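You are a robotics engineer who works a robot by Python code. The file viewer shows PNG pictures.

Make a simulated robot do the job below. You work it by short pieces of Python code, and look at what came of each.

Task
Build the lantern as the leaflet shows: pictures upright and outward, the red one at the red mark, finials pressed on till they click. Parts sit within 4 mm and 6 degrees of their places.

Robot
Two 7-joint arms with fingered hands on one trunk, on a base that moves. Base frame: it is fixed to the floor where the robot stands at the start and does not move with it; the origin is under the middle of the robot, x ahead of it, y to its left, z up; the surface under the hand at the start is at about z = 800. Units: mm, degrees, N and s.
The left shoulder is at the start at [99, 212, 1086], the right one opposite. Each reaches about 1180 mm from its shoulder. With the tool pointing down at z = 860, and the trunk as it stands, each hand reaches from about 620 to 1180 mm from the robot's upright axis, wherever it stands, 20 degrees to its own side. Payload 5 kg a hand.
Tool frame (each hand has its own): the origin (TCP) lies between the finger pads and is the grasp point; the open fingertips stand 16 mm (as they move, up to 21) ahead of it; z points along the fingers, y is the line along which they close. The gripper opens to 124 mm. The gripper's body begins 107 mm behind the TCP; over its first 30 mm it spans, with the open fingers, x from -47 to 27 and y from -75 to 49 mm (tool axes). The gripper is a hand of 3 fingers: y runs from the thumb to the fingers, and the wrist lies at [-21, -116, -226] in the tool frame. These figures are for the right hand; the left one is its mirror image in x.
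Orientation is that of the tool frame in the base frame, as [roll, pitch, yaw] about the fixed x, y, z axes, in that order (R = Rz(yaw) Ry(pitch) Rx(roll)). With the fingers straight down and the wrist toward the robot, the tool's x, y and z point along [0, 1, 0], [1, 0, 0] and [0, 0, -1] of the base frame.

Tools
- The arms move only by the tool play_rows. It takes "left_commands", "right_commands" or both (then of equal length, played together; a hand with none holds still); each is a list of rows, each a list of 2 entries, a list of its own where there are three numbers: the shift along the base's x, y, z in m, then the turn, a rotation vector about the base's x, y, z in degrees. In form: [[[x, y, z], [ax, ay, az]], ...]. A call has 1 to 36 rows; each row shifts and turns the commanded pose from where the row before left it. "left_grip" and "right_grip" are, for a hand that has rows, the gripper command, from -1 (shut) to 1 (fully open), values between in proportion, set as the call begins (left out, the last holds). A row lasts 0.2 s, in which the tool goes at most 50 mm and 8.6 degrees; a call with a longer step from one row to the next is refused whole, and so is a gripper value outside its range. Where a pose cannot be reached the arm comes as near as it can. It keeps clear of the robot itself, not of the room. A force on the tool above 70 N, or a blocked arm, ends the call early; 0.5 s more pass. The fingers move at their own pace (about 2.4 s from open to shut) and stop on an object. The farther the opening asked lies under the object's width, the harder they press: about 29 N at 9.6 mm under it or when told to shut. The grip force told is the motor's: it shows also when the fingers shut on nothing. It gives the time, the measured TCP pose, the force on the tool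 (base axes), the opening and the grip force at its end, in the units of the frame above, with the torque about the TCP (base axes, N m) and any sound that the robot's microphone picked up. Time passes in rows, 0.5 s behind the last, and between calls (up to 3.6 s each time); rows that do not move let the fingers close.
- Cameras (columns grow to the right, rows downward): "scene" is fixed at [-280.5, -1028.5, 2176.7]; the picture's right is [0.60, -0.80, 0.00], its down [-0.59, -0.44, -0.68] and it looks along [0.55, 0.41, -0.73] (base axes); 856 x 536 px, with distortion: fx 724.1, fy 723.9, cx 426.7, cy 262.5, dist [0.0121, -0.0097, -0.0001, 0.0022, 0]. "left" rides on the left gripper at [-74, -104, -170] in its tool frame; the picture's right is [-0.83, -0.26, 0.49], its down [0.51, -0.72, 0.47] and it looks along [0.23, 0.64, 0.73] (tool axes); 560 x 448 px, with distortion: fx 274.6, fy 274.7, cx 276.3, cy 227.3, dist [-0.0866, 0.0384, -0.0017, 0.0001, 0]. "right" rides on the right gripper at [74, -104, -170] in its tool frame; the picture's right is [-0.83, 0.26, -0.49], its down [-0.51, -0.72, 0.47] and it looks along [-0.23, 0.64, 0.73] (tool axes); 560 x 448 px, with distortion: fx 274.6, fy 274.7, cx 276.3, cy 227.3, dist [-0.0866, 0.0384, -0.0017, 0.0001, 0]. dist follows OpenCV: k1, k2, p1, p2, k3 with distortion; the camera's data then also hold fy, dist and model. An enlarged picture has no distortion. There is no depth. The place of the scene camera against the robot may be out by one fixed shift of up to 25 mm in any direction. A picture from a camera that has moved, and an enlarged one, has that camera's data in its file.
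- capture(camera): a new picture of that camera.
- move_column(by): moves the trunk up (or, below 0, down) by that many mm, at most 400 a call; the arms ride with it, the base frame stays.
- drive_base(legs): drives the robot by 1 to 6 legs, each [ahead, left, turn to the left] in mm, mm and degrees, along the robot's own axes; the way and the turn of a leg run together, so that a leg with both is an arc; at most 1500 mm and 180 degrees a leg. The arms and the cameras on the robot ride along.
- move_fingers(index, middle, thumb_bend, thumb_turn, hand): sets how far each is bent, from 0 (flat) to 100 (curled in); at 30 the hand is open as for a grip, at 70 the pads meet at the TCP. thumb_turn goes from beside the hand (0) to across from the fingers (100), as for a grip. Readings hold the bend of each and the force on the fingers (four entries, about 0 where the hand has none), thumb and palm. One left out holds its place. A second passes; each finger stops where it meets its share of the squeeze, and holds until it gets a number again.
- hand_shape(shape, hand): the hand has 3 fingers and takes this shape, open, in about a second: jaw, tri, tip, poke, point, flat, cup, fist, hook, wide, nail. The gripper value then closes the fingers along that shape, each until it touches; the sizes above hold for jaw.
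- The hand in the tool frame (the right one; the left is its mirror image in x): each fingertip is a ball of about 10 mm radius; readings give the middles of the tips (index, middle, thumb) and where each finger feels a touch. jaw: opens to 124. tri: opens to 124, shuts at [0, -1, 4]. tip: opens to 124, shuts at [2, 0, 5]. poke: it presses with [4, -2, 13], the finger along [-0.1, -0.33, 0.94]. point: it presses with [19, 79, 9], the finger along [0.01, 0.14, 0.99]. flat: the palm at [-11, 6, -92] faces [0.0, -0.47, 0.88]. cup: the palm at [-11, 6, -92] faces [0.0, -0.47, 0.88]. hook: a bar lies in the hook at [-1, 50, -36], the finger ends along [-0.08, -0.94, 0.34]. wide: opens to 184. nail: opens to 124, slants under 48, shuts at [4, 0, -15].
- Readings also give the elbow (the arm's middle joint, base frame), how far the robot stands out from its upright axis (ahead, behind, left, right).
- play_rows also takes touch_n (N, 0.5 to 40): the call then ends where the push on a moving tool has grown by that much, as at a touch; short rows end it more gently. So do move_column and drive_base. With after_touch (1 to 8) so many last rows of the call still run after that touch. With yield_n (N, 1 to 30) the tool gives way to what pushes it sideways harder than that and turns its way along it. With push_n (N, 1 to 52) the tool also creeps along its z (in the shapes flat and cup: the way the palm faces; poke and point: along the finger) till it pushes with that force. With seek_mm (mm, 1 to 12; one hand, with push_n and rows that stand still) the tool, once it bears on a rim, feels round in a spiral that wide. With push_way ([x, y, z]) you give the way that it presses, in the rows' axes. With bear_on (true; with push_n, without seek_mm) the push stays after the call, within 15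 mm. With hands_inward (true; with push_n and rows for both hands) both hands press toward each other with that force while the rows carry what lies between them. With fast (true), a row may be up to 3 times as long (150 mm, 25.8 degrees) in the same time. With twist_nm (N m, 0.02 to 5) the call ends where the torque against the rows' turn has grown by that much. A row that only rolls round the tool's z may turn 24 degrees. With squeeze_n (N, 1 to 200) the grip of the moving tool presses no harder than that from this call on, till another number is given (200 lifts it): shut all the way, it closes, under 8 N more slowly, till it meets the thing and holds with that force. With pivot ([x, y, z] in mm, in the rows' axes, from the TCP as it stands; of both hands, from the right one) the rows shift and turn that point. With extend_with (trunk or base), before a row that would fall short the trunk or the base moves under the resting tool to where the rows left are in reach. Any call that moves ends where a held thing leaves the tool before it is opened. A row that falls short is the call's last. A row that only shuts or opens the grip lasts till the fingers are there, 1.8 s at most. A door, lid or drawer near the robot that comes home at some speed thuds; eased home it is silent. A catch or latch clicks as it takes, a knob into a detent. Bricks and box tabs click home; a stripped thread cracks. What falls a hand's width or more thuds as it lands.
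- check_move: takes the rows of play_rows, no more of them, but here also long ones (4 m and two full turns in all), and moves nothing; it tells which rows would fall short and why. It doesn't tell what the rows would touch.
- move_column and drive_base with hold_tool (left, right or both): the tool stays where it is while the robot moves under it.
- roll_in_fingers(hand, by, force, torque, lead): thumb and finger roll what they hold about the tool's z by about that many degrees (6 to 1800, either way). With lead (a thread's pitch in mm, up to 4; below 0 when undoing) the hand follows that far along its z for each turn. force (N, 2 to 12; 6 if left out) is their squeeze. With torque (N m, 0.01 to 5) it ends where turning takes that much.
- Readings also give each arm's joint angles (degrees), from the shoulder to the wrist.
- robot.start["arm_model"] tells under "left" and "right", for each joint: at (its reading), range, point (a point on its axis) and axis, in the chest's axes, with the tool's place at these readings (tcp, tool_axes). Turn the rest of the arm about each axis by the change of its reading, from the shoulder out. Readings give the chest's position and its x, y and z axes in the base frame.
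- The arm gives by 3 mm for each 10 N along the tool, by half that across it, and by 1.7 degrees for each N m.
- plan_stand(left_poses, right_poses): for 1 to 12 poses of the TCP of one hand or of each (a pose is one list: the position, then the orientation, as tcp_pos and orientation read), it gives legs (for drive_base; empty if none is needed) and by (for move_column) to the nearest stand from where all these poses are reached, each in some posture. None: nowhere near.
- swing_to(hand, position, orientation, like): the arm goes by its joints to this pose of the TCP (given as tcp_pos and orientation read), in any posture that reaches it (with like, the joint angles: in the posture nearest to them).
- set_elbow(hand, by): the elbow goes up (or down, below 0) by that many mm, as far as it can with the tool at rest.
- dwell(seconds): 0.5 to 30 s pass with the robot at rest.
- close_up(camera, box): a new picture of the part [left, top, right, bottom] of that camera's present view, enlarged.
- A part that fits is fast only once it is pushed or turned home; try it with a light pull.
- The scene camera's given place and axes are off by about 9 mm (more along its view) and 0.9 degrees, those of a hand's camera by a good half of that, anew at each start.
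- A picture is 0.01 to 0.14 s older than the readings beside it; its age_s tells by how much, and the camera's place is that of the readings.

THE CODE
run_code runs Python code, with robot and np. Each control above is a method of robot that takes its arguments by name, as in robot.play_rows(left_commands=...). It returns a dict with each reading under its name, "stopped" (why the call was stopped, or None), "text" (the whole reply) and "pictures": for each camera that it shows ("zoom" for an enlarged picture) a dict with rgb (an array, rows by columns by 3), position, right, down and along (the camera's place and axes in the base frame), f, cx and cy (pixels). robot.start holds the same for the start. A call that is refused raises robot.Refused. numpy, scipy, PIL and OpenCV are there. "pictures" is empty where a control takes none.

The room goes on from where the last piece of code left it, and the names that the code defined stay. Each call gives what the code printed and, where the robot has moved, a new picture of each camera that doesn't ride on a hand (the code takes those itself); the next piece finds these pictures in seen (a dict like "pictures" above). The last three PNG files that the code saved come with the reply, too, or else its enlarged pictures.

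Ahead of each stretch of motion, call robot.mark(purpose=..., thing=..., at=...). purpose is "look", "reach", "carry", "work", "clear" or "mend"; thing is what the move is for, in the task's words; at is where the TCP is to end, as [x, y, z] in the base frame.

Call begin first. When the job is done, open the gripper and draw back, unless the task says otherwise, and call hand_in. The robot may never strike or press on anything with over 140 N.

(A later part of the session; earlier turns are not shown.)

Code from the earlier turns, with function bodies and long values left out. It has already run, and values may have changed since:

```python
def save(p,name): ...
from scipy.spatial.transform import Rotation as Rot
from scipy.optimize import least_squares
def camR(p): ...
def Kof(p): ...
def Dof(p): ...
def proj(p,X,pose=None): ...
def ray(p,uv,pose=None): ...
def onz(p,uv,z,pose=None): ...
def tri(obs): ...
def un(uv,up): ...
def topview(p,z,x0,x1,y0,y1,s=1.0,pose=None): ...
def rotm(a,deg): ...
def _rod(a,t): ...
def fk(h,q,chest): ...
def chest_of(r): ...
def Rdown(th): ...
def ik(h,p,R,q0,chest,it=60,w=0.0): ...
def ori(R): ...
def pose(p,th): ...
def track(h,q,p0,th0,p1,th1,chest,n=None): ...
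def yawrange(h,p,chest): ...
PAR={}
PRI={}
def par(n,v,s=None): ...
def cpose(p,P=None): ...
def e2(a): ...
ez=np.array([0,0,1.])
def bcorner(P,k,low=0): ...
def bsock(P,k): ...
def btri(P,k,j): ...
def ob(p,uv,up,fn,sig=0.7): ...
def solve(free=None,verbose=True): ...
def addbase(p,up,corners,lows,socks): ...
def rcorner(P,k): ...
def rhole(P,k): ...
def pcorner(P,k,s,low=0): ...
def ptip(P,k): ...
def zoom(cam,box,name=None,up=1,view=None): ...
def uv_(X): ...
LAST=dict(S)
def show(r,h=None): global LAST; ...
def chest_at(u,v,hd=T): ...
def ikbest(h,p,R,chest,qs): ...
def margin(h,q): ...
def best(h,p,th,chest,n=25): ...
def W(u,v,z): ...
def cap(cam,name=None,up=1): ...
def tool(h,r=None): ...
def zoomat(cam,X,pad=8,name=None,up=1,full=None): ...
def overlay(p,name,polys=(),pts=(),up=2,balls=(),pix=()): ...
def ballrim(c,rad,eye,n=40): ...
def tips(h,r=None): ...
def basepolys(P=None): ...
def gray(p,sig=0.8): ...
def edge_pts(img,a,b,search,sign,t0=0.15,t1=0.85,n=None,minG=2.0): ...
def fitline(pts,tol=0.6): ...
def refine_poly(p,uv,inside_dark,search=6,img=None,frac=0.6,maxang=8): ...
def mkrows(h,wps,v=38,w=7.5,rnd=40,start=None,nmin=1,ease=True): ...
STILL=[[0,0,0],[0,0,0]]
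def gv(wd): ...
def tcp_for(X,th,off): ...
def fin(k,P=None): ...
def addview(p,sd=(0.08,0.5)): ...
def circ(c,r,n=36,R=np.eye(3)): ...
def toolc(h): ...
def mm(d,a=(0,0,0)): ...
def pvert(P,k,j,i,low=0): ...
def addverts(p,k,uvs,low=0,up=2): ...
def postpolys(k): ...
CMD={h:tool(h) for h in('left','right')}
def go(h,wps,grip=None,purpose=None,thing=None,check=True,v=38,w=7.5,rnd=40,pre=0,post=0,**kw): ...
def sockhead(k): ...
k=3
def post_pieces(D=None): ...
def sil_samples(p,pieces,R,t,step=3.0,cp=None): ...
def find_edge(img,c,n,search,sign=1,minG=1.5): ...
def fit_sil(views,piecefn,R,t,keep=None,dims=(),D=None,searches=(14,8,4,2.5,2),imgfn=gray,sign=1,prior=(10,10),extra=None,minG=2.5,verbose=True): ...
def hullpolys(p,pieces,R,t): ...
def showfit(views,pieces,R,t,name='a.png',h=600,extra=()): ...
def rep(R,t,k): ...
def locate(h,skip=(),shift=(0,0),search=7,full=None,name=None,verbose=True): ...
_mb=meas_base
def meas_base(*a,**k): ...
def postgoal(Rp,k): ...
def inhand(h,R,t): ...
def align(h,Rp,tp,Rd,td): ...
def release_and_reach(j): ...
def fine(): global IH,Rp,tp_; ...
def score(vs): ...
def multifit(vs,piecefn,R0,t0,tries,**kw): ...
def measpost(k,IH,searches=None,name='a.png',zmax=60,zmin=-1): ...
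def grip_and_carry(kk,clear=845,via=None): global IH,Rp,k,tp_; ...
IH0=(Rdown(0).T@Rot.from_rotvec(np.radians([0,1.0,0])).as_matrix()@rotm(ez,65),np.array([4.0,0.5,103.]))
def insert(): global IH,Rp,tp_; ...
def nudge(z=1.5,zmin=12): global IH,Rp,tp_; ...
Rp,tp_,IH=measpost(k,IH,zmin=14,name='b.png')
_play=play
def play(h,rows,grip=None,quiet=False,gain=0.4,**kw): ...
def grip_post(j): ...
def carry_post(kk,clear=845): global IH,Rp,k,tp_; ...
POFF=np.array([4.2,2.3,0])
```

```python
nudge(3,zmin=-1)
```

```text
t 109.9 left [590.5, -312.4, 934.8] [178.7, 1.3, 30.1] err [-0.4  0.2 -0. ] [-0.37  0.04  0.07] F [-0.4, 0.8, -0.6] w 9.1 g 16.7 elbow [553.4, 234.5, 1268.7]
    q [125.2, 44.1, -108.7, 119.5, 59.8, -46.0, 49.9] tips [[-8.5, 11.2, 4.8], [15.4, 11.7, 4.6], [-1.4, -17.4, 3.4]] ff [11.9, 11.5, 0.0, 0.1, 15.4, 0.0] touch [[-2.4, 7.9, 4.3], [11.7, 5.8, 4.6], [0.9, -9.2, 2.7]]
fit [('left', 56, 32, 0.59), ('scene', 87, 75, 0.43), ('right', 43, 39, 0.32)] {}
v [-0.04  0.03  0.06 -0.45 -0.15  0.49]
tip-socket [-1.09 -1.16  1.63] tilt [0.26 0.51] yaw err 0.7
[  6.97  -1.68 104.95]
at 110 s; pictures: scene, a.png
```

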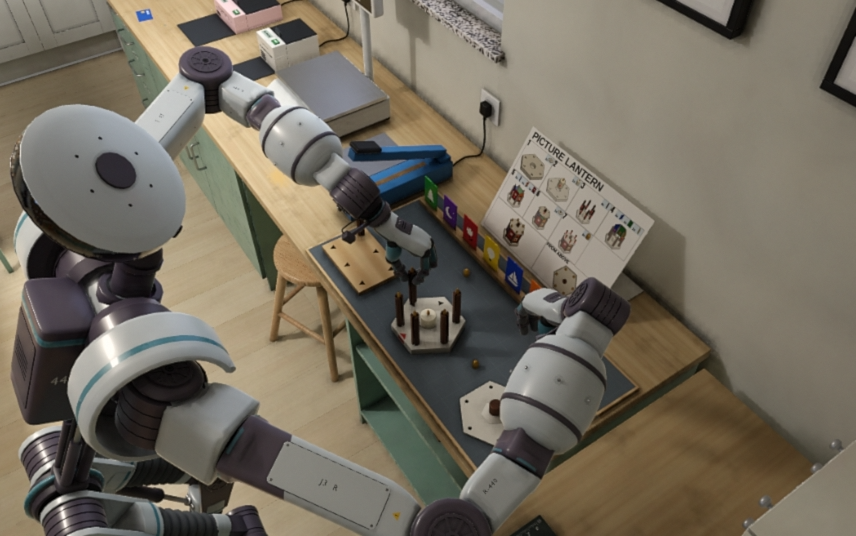

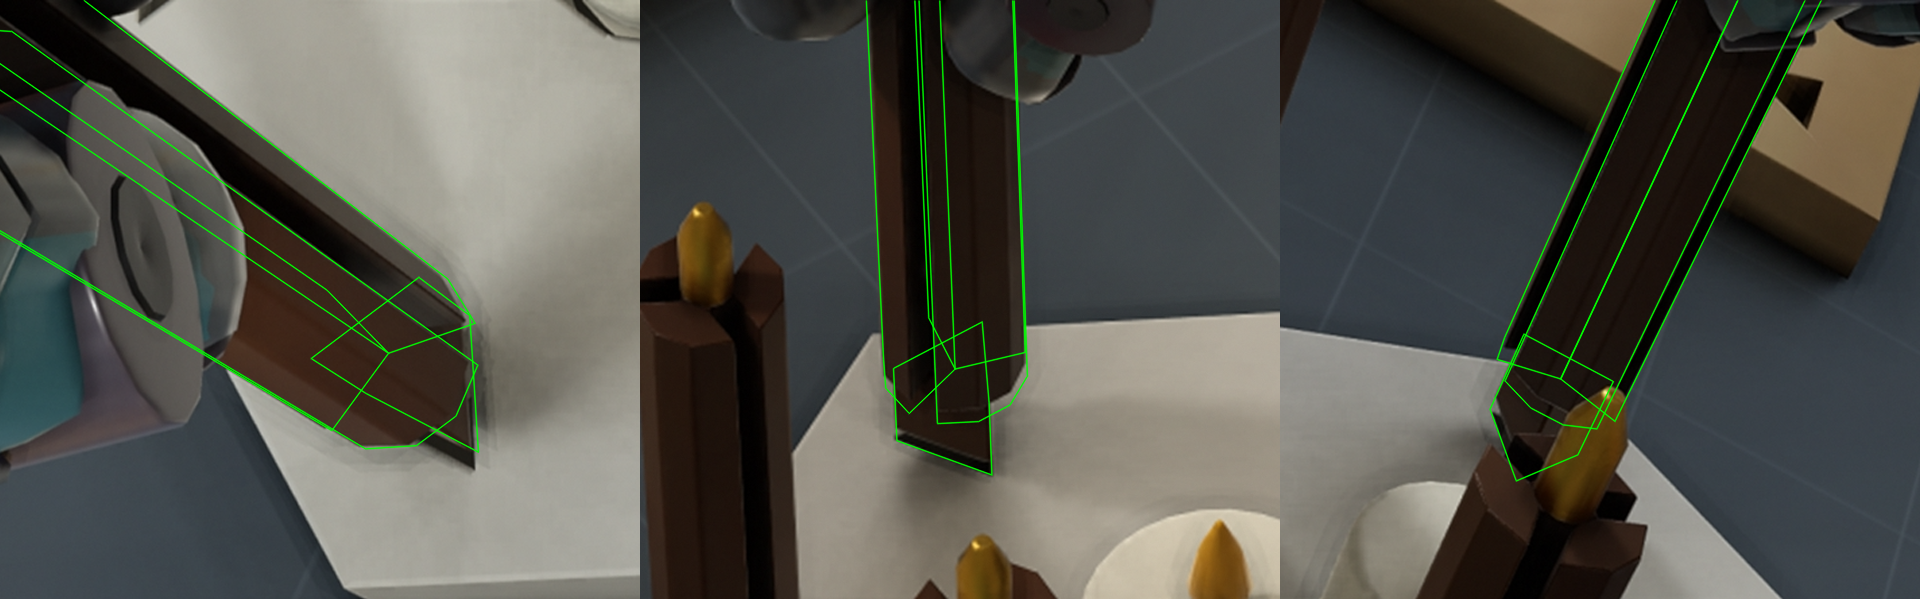

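```python
Rp,tp_,IH=measpost(k,(IH[0],np.array([7.0,-1,103.])),zmin=12); print(IH[1])
if np.linalg.norm((tp_-bsock(PAR,k))[:2])<2.2: insert()
```

```text
fit [('left', 53, 48, 0.31), ('scene', 58, 55, 0.42), ('right', 35, 17, 0.29)] {}
v [-0.04  0.02  0.05 -0.42 -0.11  0.42]
tip-socket [-0.91 -0.68  3.69] tilt [ 0.21 -0.11] yaw err -2.2
[  7.28  -1.97 102.83]
t 112.5 left [591.6, -313.2, 918.0] [178.8, 1.3, 31.7] err [-0.06 -1.37  6.88] [-0.13  0.07  0.08] F [0.4, 0.7, 0.2] w 8.9 g 20.1 elbow [554.7, 232.1, 1255.8]
    q [122.9, 43.9, -108.4, 119.3, 56.4, -46.6, 52.6] tips [[-7.9, 10.8, 4.2], [16.1, 11.8, 4.6], [-0.6, -16.7, 3.0]] ff [12.6, 13.8, 0.1, 0.0, 19.0, 0.0] touch [[-3.0, 5.6, 4.1], [11.7, 6.5, 5.7], [1.5, -8.5, 2.1]]
    STOP stopped in row 10 (left hand): the force on the tool changed by as much as was asked; the commanded pose now lies on the row's line, as far along as the tool got {}
fit [('left', 52, 38, 0.38), ('scene', 46, 45, 0.52), ('right', 29, 19, 0.27)] {}
v [ 0.05  0.17  0.07 -1.23  0.12 -0.43]
tip-socket [  0.17  -0.35 -15.29] tilt [ 0.28 -0.02] yaw err -2.8
[  8.77  -1.27 103.75]
at 112 s; pictures: scene, a.png, b.png
```

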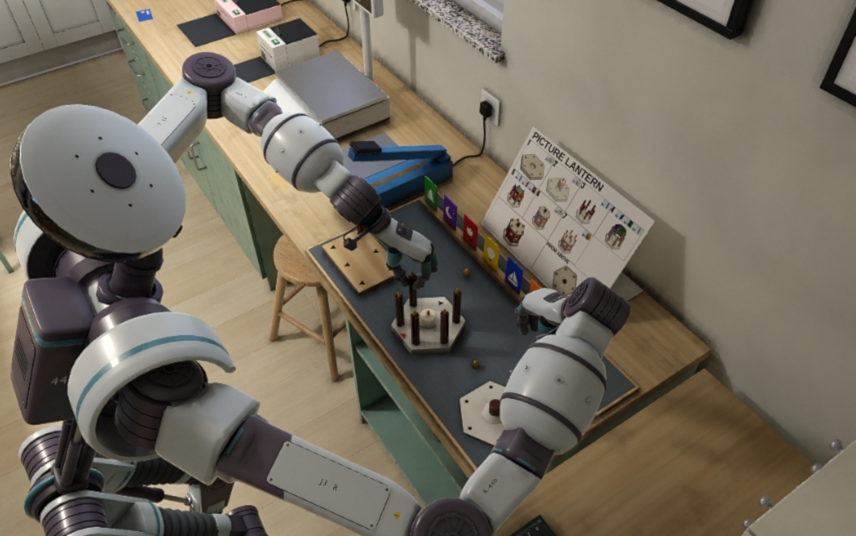

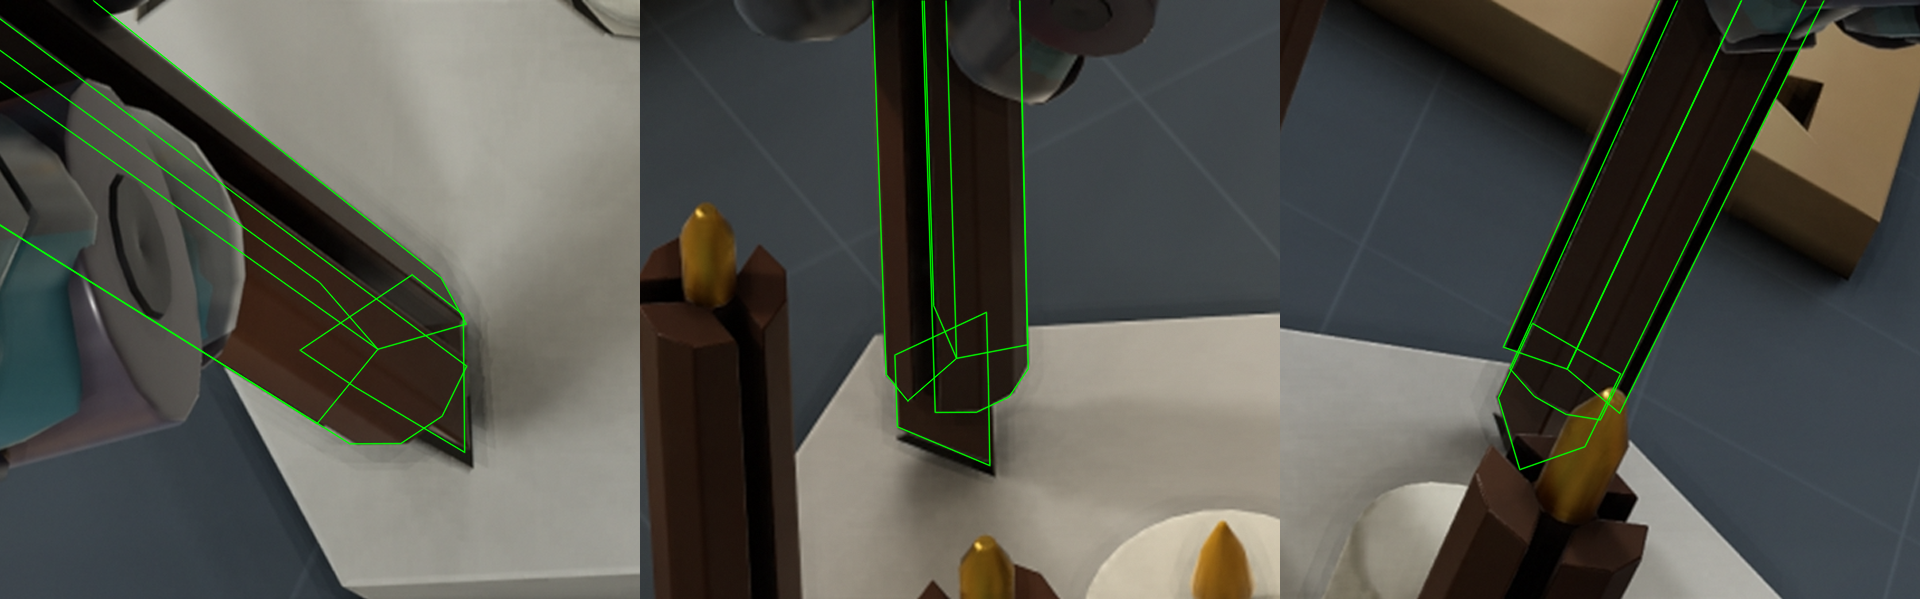

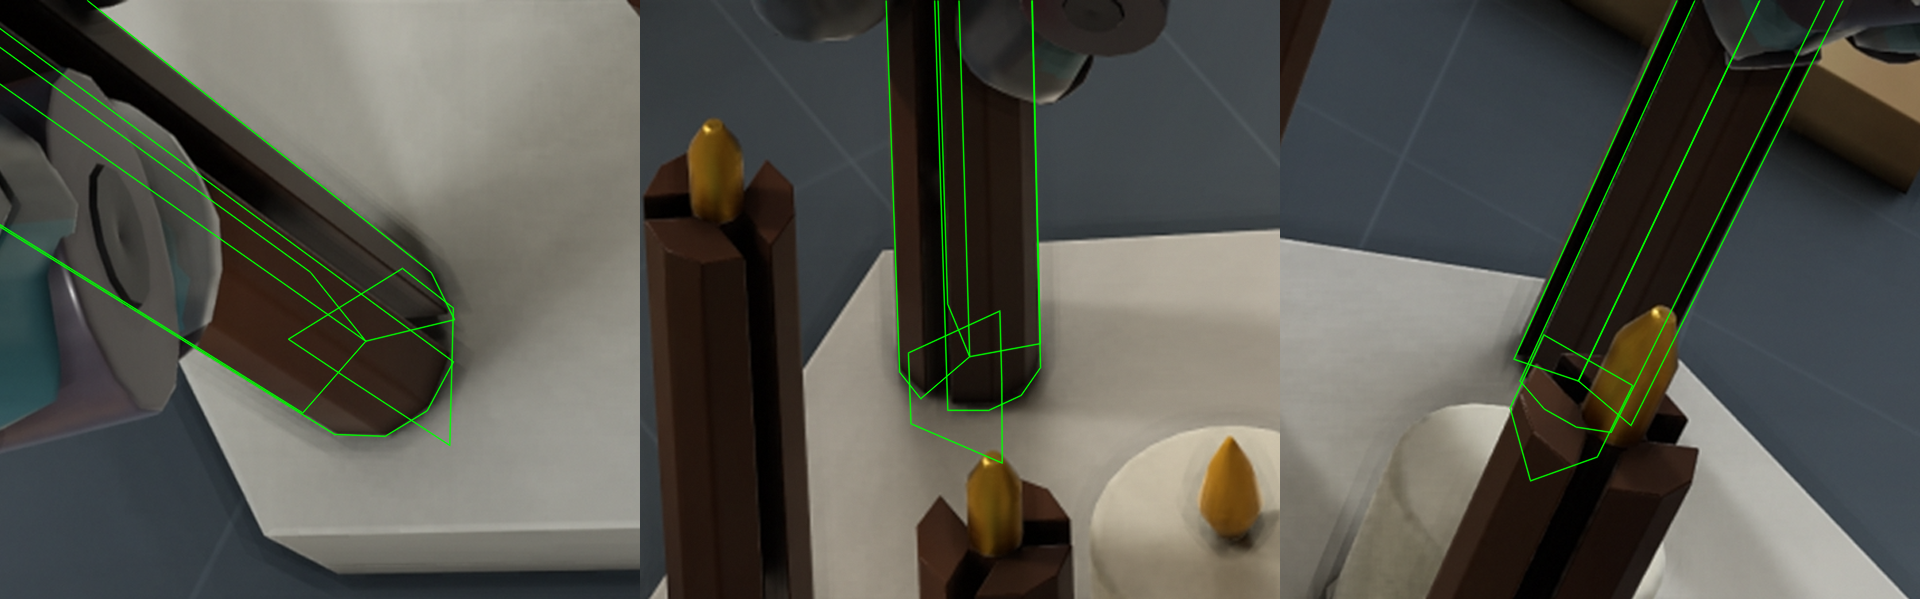

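```python
release_and_reach(0)
grip_post(0)
assert min(LAST['left_finger forces'][:2])>3
carry_post(0,clear=872)
```

```text
t 117.5 left [706.0, -52.6, 912.4] [-179.7, 0.3, 70.3] err [ 0.02  0.12 -0.86] [-0.18  0.38 -0.07] F [0.1, 0.2, -1.0] w 42.7 g 0.0 elbow [445.2, 407.9, 1247.4]
    q [125.5, 68.5, -111.8, 121.4, 50.0, -57.3, 68.0] tips [[-7.5, 31.2, 5.6], [15.1, 29.7, 5.1], [-0.2, -32.0, 3.3]] ff [0.0, 0.0, 0.1, 0.1, 0.0, 0.0] touch None
post in tool [ 4.08  2.31 -0.03]
t 120.5 left [706.3, -52.8, 912.9] [-179.8, 0.2, 70.2] err [ 0.31 -0.13 -0.01] [-0.05  0.1  -0.14] F [0.05, -0.05, 0.09] w 8.2 g 20.3 elbow [445.2, 407.9, 1247.4]
    q [125.5, 68.5, -111.8, 121.5, 49.9, -57.3, 68.0] tips [[-9.6, 4.6, 3.4], [16.4, 15.5, 4.7], [-1.8, -14.2, 2.9]] ff [6.7, 13.6, 0.0, 0.0, 13.7, 0.1] touch [[-2.4, 2.9, 3.1], [12.3, 9.1, 5.6], [3.0, -8.0, 3.5]]
t 124.4 left [634.7, -363.9, 940.0] [178.9, -0.2, 95.1] err [-1.51  0.26 -0.52] [ 0.21 -0.08 -0.27] F [-0.7, 0.2, -0.9] w 5.8 g 23.8 elbow [584.8, 72.7, 1268.4]
    q [123.2, 24.5, -104.9, 109.1, 55.1, -90.8, 113.3] tips [[-8.8, 1.1, 2.0], [15.0, 14.9, 5.2], [-1.6, -13.2, 3.4]] ff [0.1, 20.5, 0.1, 0.0, 23.0, 0.0] touch [None, [13.4, 8.6, 4.4], [1.3, -6.1, 3.3]]
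fit [('left', 78, 43, 0.69), ('scene', 110, 92, 0.38), ('right', 38, 38, 0.3)] {}
v [-0.02  0.05  0.14 -0.33  0.24 -0.3 ]
tip-socket [-4.47 -2.29 10.57] tilt [1.02 4.52] yaw err -4.5
[  0.92  -2.07 100.44]
at 124 s; pictures: scene, a.png
```

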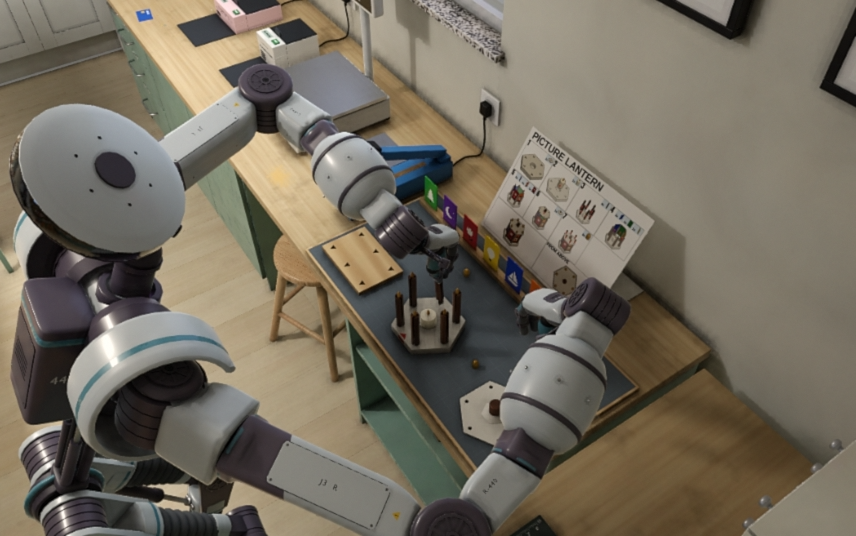

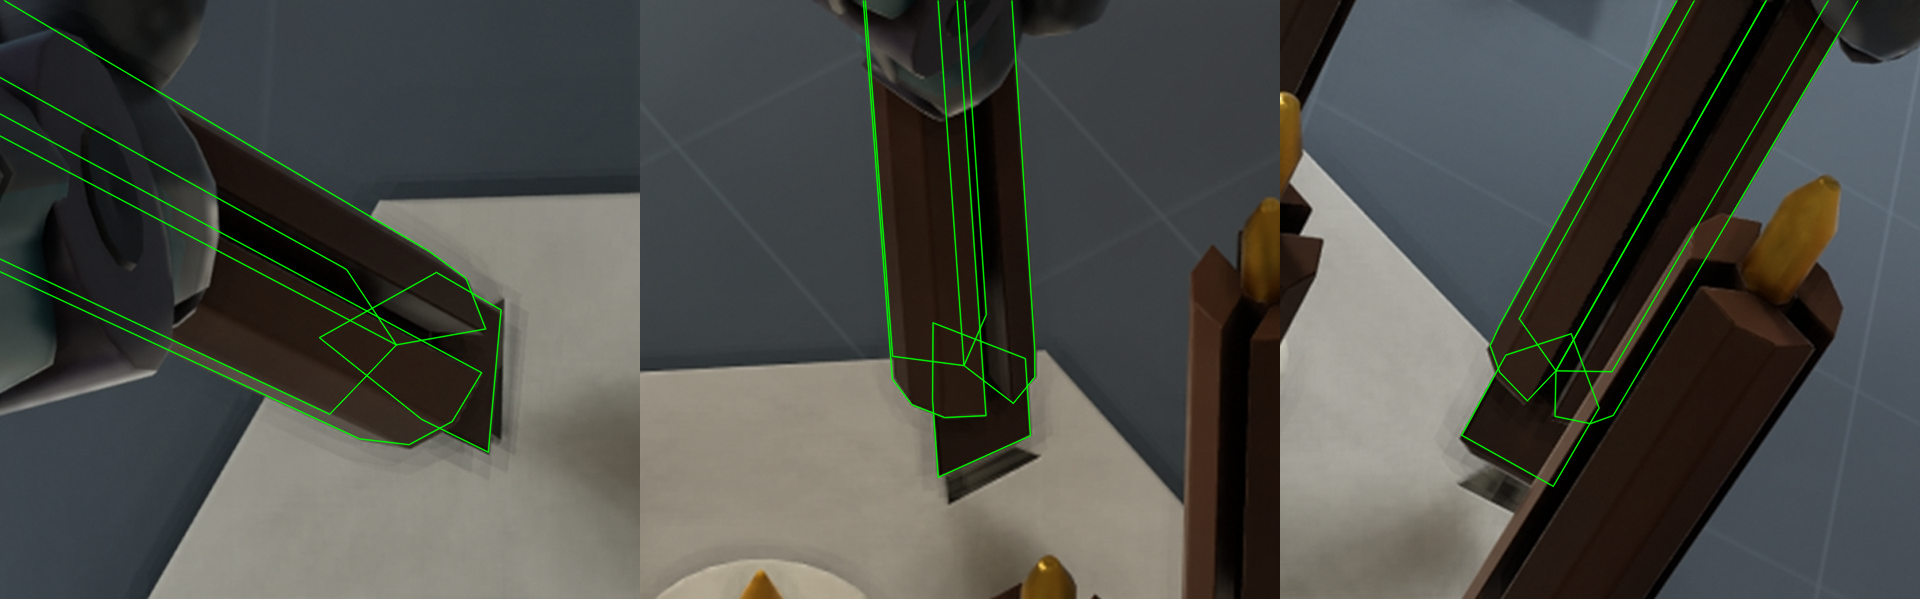

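```python
Rp,tp_,IH=measpost(k,(IH[0],IH[1]+[0,0,1]),name='b.png'); print(IH[1])
nudge(4,zmin=12)
```

```text
fit [('left', 78, 28, 0.66), ('scene', 110, 93, 0.38), ('right', 38, 38, 0.28)] {}
v [-0.01  0.06  0.13 -0.34  0.21 -0.36]
tip-socket [-4.52 -2.35 10.69] tilt [0.99 4.54] yaw err -4.6
[  0.88  -2.12 100.27]
t 125.2 left [640.7, -369.2, 931.8] [177.6, -4.6, 99.8] err [ 1.58  0.52 -1.4 ] [ 0.08  0.06 -0.04] F [0.1, -0.7, -0.4] w 6.4 g 24.0 elbow [584.0, 39.4, 1267.5]
    q [122.8, 20.4, -105.6, 104.7, 57.1, -96.1, 114.5] tips [[-8.9, 1.5, 0.7], [15.0, 14.9, 5.2], [-1.9, -13.9, 2.9]] ff [0.0, 20.5, 0.0, 0.1, 22.8, 0.0] touch [None, [13.0, 9.0, 4.9], [0.6, -6.7, 2.9]]
fit [('left', 39, 36, 0.37), ('scene', 44, 39, 0.33), ('right', 7, 6, 0.1)] {}
v [ 0.04  0.15 -0.11 -1.02 -0.14 -0.12]
tip-socket [-0.22 -2.05  4.53] tilt [1.45 1.45] yaw err -1.6
[-0.46 -4.16 98.63]
at 125 s; pictures: scene, b.png, a.png
```

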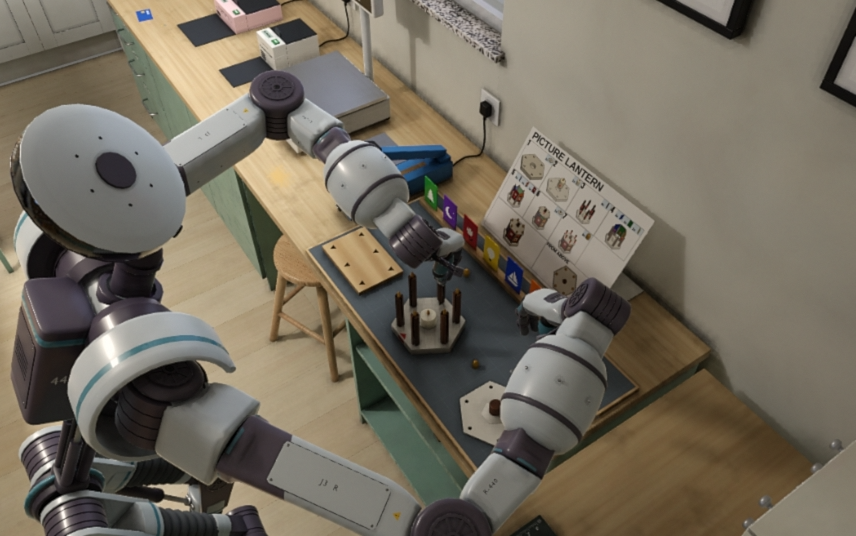

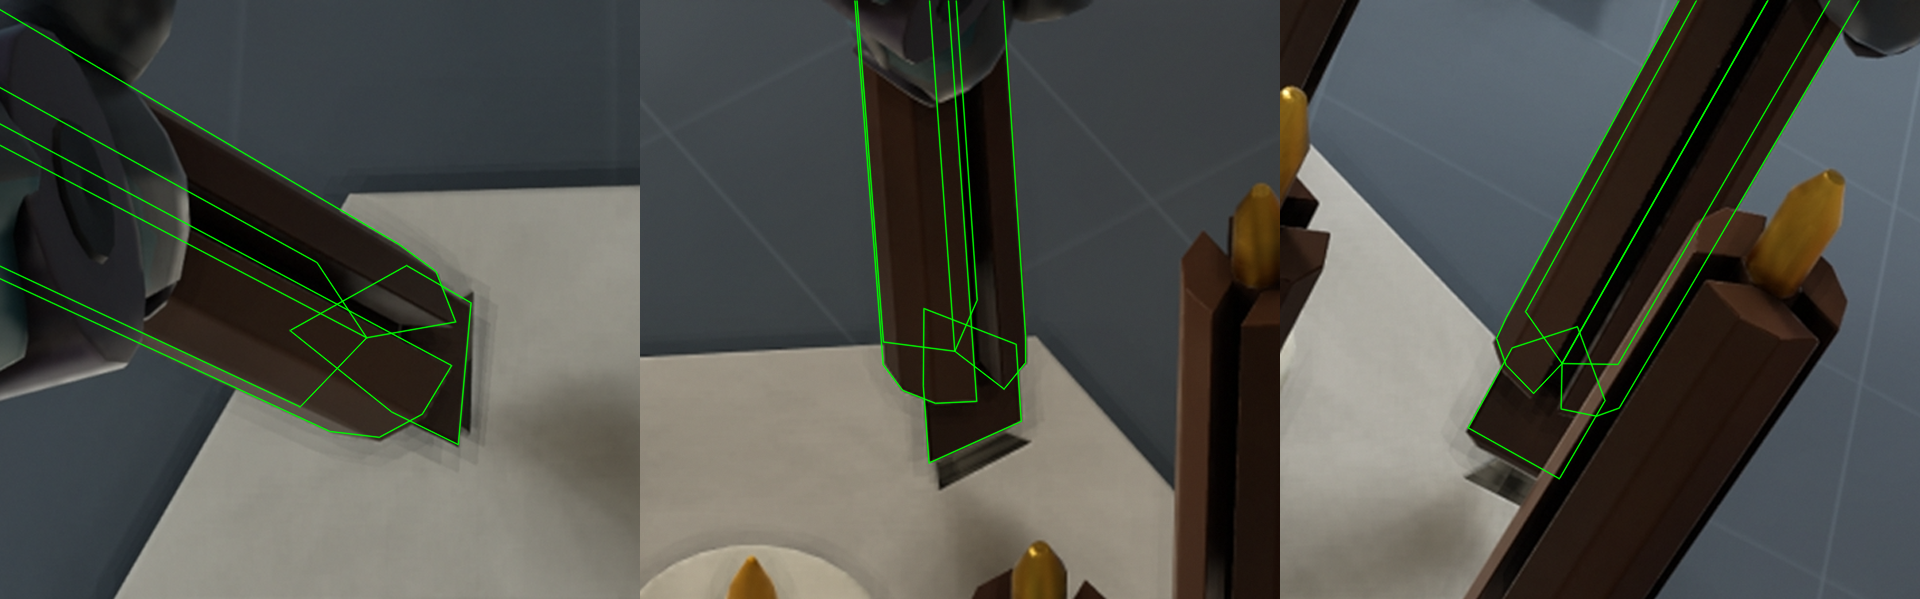

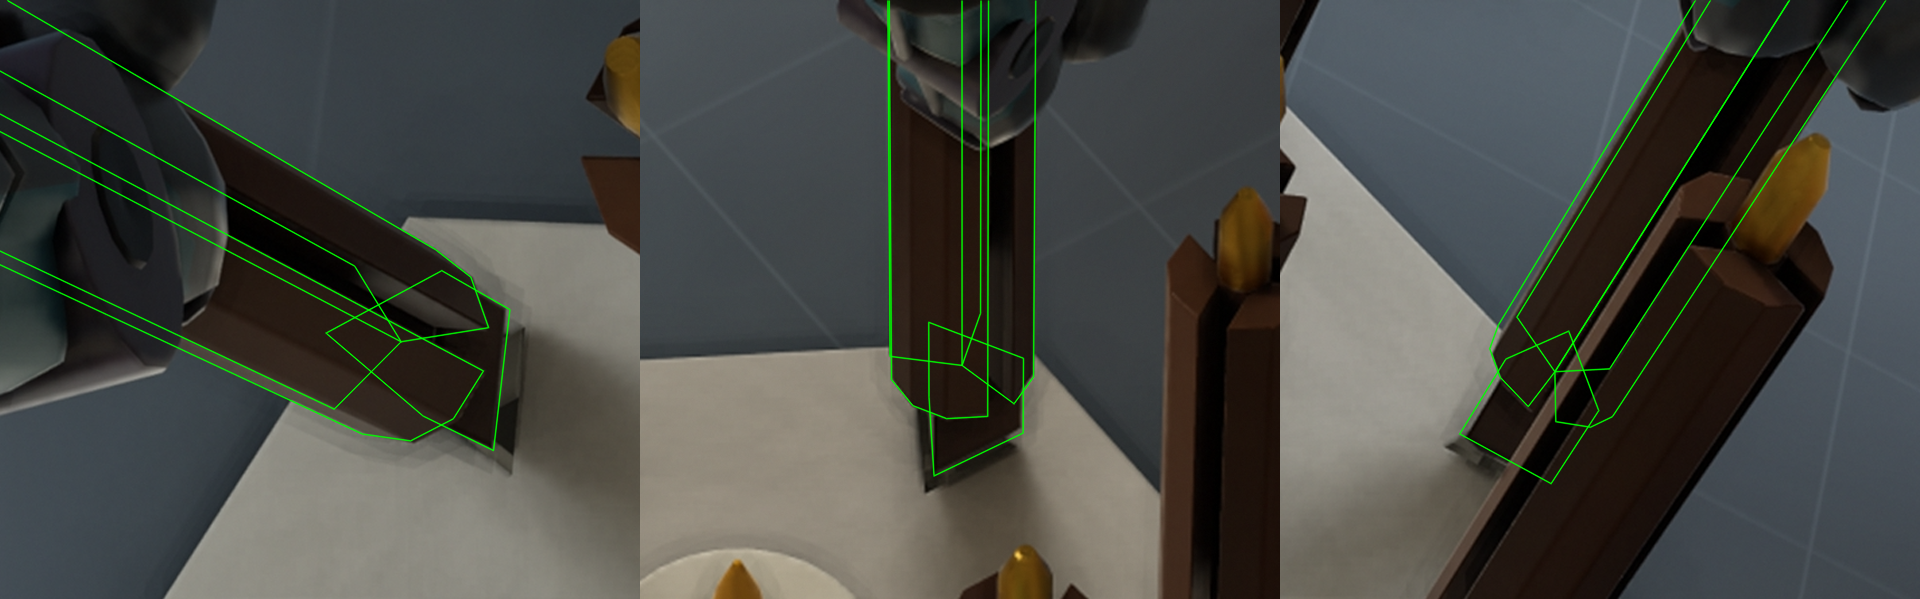

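```python
pl=cap('left'); pr=cap('right')
pbl=locate('left',full=pl,search=9,name='b.png')
pbr=locate('right',full=pr,search=3)
_mb(zoomat('scene',basepolys()[0],5),add=False)
X=[tp_-[0,0,12],tp_+[0,0,65]]
vs=[zoomat('left',X,20,full=pl),zoomat('scene',X,6),zoomat('right',X,8,full=pr)]
A=(24,18,12,8,4,2.5); Bq=(10,6,3)
R2,t2,_=multifit(vs[1:],post_pieces,postgoal(Rp,k),bsock(PAR,k)+[1,-1,3],[((0,0,0),Bq),((0,0,0),A),((1,1,-1.5),Bq),((0,0,1.5),Bq),((1,0.5,-1),(5,3))],keep=lambda X,p:-1<X[2]<60,prior=(3,5))
rep(R2,t2,k); showfit(vs,post_pieces(),R2,t2,'a.png'); print(inhand('left',R2,t2)[1])
```

```text
located left48 0 [ 0.04  0.16 -0.11 -1.03 -0.14 -0.12] rms 3.84
  located right48 5 [-0.04  0.04  0.06 -0.3   0.13  0.59] rms 0.46
scene48 n 6 mean err px [ 0.43 -0.17] sd [0.3  0.21]
fit [('scene', 84, 80, 0.46), ('right', 49, 42, 0.39)] {}
tip-socket [ 1.98 -0.1   1.91] tilt [0.41 0.18] yaw err -1.3
[  0.87  -1.77 101.46]
at 125 s; pictures: b.png, a.png
```

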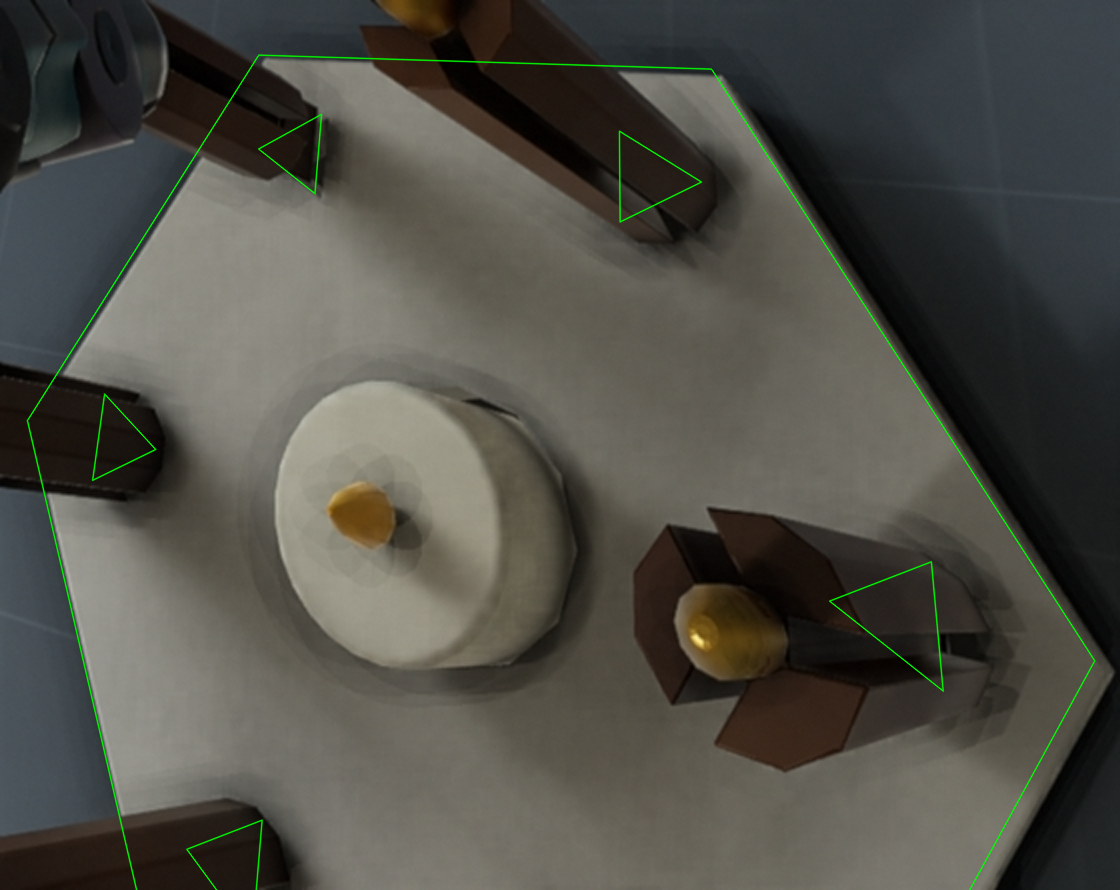

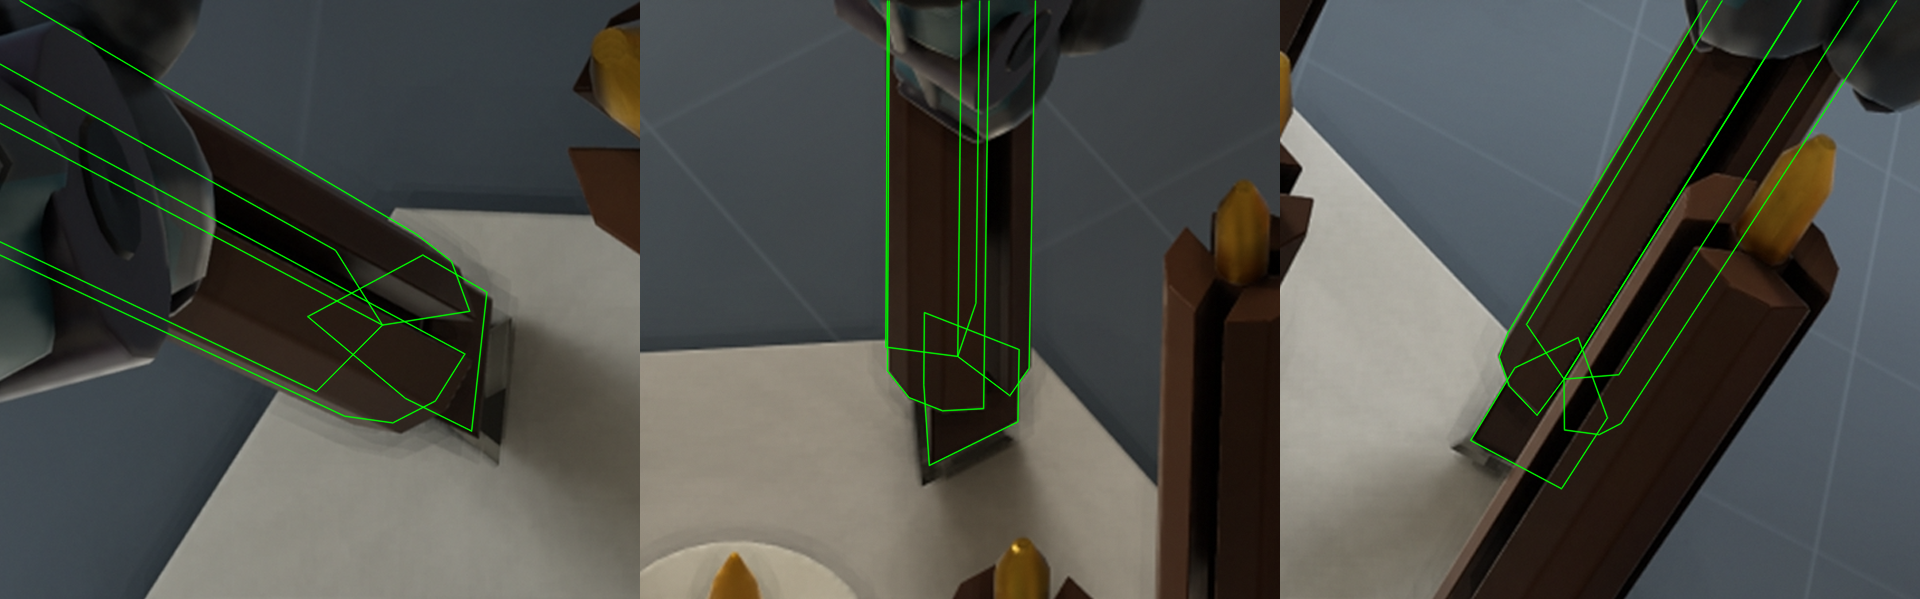

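```python
def locate(h,skip=(),shift=(0,0),search=10,full=None,name=None,verbose=True,reset=False):
    pb=zoomat(h,basepolys()[0],5,full=full); addview(pb); vn='v_'+pb['view']
    if reset: PAR[vn]=PRI[vn][0].copy()
    img=gray(pb); C=np.array(basepolys()[0]); ss=np.linspace(0.03,0.97,45)
    for sr in [s_ for s_ in(search,6,3,2) if s_<=search]:
        cp=cpose(pb); uv=proj(pb,C,cp); ctr=uv.mean(0); X=[];N=[];E=[]
        for i in range(6):
            a,b=uv[i],uv[(i+1)%6]; d=(b-a)/np.linalg.norm(b-a); n=np.array([d[1],-d[0]]); n*=np.sign(n@(a-ctr))
            for s_ in ss:
                x=C[i]*(1-s_)+C[(i+1)%6]*s_; e=find_edge(img,proj(pb,x,cp),n,sr,-1,4.0)
                if e: X.append(x);N.append(n);E.append(e[0])
        X=np.array(X);N=np.array(N);E=np.array(E)
        def f(v):
            P=dict(PAR);P[vn]=v
            return np.r_[((proj(pb,X,cpose(pb,P))-E)*N).sum(1),0.8*(v-PRI[vn][0])/PRI[vn][1]]
        s=least_squares(f,PAR[vn],loss='cauchy',f_scale=max(0.6,sr/4),max_nfev=20); PAR[vn]=s.x
    r=s.fun[:len(X)]; m=np.abs(r)<1
    if verbose: print('  located',pb['view'],len(X),m.sum(),PAR[vn],'rms',round(r[m].std(),2))
    if name: overlay(pb,name,basepolys()[:1],pix=E[m])
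    return pb
pbl=locate('left',full=pl,search=14,name='b.png',reset=True)
pbr=locate('right',full=pr,search=3)
Rp,tp_,_=multifit(vs,post_pieces,R2,t2,[((0,0,0),(5,3)),((0,0,0),Bq)],keep=lambda X,p:-1<X[2]<60,prior=(3,5))
rep(Rp,tp_,k); showfit(vs,post_pieces(),Rp,tp_,'a.png'); IH=inhand('left',Rp,tp_); print(IH[1])
```

```text
located left48 135 134 [ 0.17  0.62  0.26  3.41 -0.07 -0.68] rms 0.19
  located right48 189 183 [-0.01  0.11  0.04 -0.02 -0.23  0.79] rms 0.22
fit [('left', 98, 77, 0.48), ('scene', 80, 58, 0.43), ('right', 52, 45, 0.45)] {}
tip-socket [2.5  0.42 1.23] tilt [ 0.1  -0.48] yaw err -2.1
[  0.32  -2.92 101.01]
at 125 s; pictures: b.png, a.png
```

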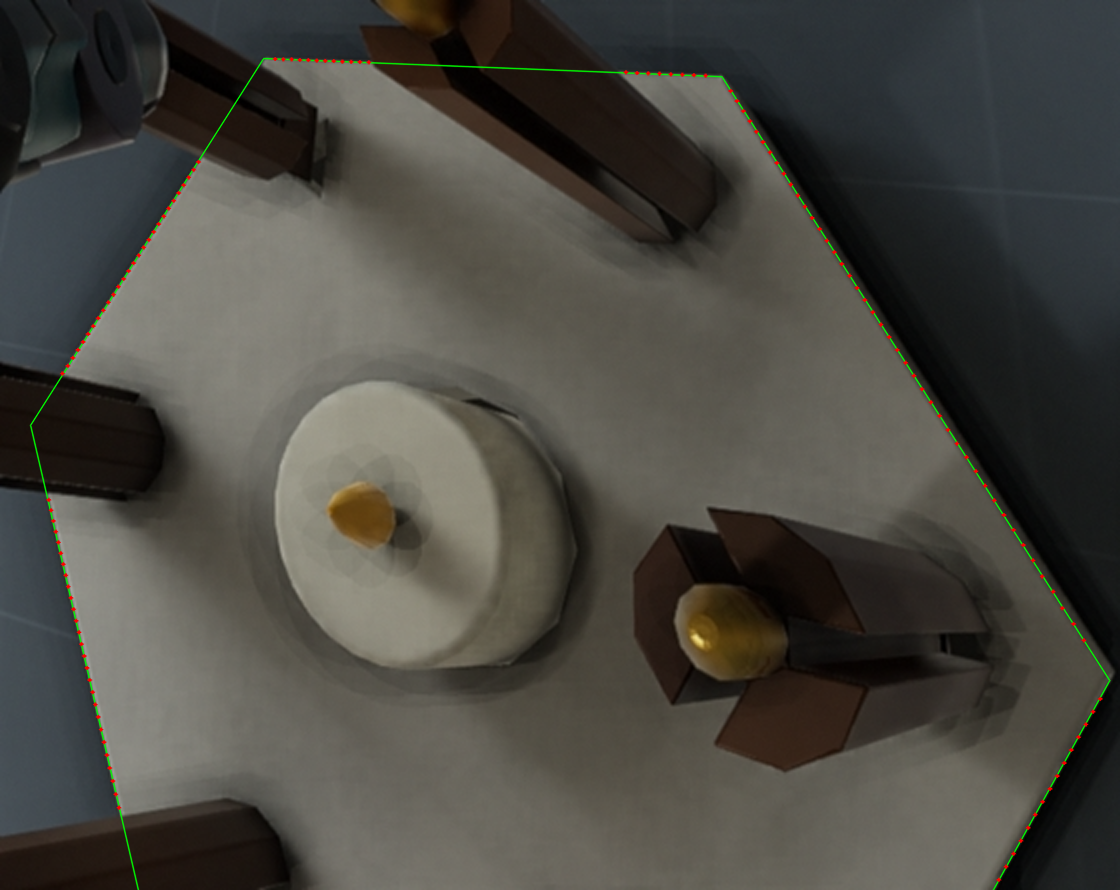

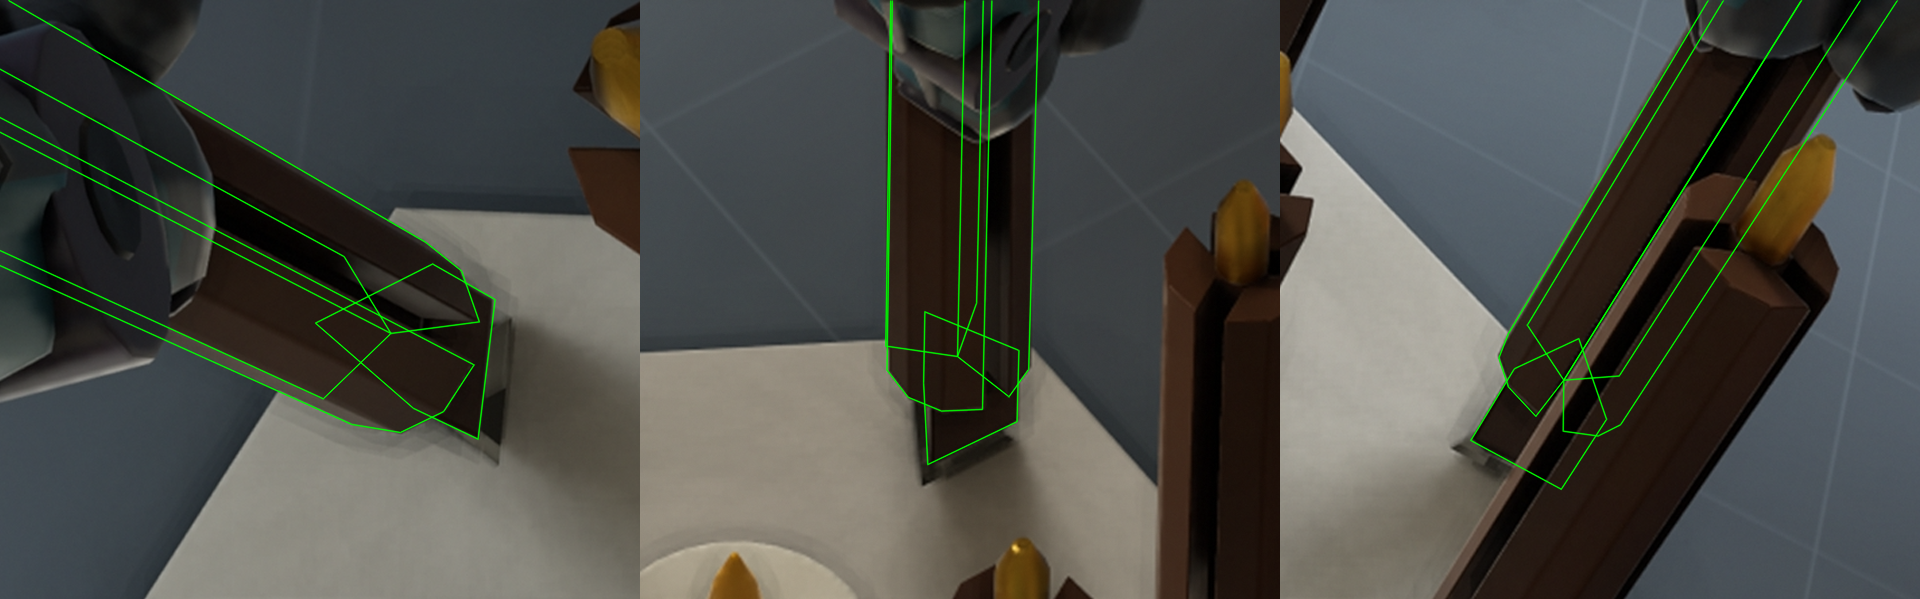

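```python
def locate(h,skip=(),shift=(0,0),search=10,full=None,name=None,verbose=True,reset=False):
    C=np.array([bcorner(PAR,k_,low) for low in(0,1) for k_ in range(6)])
    pb=zoomat(h,C,5,full=full); addview(pb); vn='v_'+pb['view']
    if reset: PAR[vn]=PRI[vn][0].copy()
    img=gray(pb); ss=np.linspace(0.03,0.97,45)
    for sr in [s_ for s_ in(search,6,3,2) if s_<=search]:
        cp=cpose(pb); uv=proj(pb,C,cp); ctr=uv[:6].mean(0); X=[];N=[];E=[]
        for i in range(6):
            j=(i+1)%6; a,b=uv[i],uv[j]; d=(b-a)/np.linalg.norm(b-a); n=np.array([d[1],-d[0]]); n*=np.sign(n@(a-ctr))
            gap=n@((uv[i+6]+uv[j+6]-a-b)/2)      # >0: the side wall shows
            if 0<gap<sr+4: continue
            for s_ in ss:
                x=C[i]*(1-s_)+C[j]*s_; e=find_edge(img,proj(pb,x,cp),n,sr,-1,3.0)
                if e: X.append(x);N.append(n);E.append(e[0])
        if len(X)<10: print('  few edges',pb['view']); return pb
        X=np.array(X);N=np.array(N);E=np.array(E)
        def f(v):
            P=dict(PAR);P[vn]=v
            return np.r_[((proj(pb,X,cpose(pb,P))-E)*N).sum(1),1.5*(v-PRI[vn][0])/PRI[vn][1]]
        def rho(z):
            c=max(0.6,sr/4)**2; t=1+z/c; o=np.array([c*np.log(t),1/t,-1/(c*t*t)]); o[0,-6:]=z[-6:];o[1,-6:]=1;o[2,-6:]=0; return o
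        s=least_squares(f,PAR[vn],loss=rho,max_nfev=20); PAR[vn]=s.x
    r=s.fun[:len(X)]; m=np.abs(r)<1
    if verbose: print('  located',pb['view'],len(X),m.sum(),PAR[vn],'rms',round(r[m].std(),2))
    if name: overlay(pb,name,basepolys()[:1],pix=E[m])
    return pb
pbl=locate('left',full=pl,search=10,name='c.png',reset=True)
Rp,tp_=R2,(t2+tp_)/2; IH=inhand('left',Rp,tp_)
insert()
```

```text
located left48 79 79 [ 0.03  0.04  0.04 -0.31  0.27  0.07] rms 0.22
t 126.6 left [637.7, -368.8, 931.3] [177.6, -4.5, 100.8] err [ 0.19  0.87 21.16] [-0.05  0.02  0.04] F [-0.5, 0.3, -0.1] w 7.3 g 23.8 elbow [581.6, 36.3, 1260.0]
    q [122.5, 20.1, -105.3, 104.6, 57.3, -96.9, 115.4] tips [[-8.9, 1.5, 0.7], [15.0, 15.2, 4.5], [-0.8, -13.7, 2.7]] ff [0.0, 20.1, 0.0, 0.0, 22.5, 0.0] touch [None, [12.9, 8.7, 5.9], [2.7, -7.6, 3.2]]
    STOP stopped in row 5 (left hand): the force on the tool changed by as much as was asked; the commanded pose now lies on the row's line, as far along as the tool got {}
fit [('left', 42, 35, 0.53), ('scene', 47, 45, 0.41), ('right', 23, 17, 0.41)] {}
v [-0.   -0.02  0.01  0.2  -0.12  0.28]
tip-socket [0.56 2.36 2.44] tilt [-0.05 -0.89] yaw err -0.4
[  3.06  -1.44 101.22]
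at 127 s; pictures: scene, c.png, b.png
```

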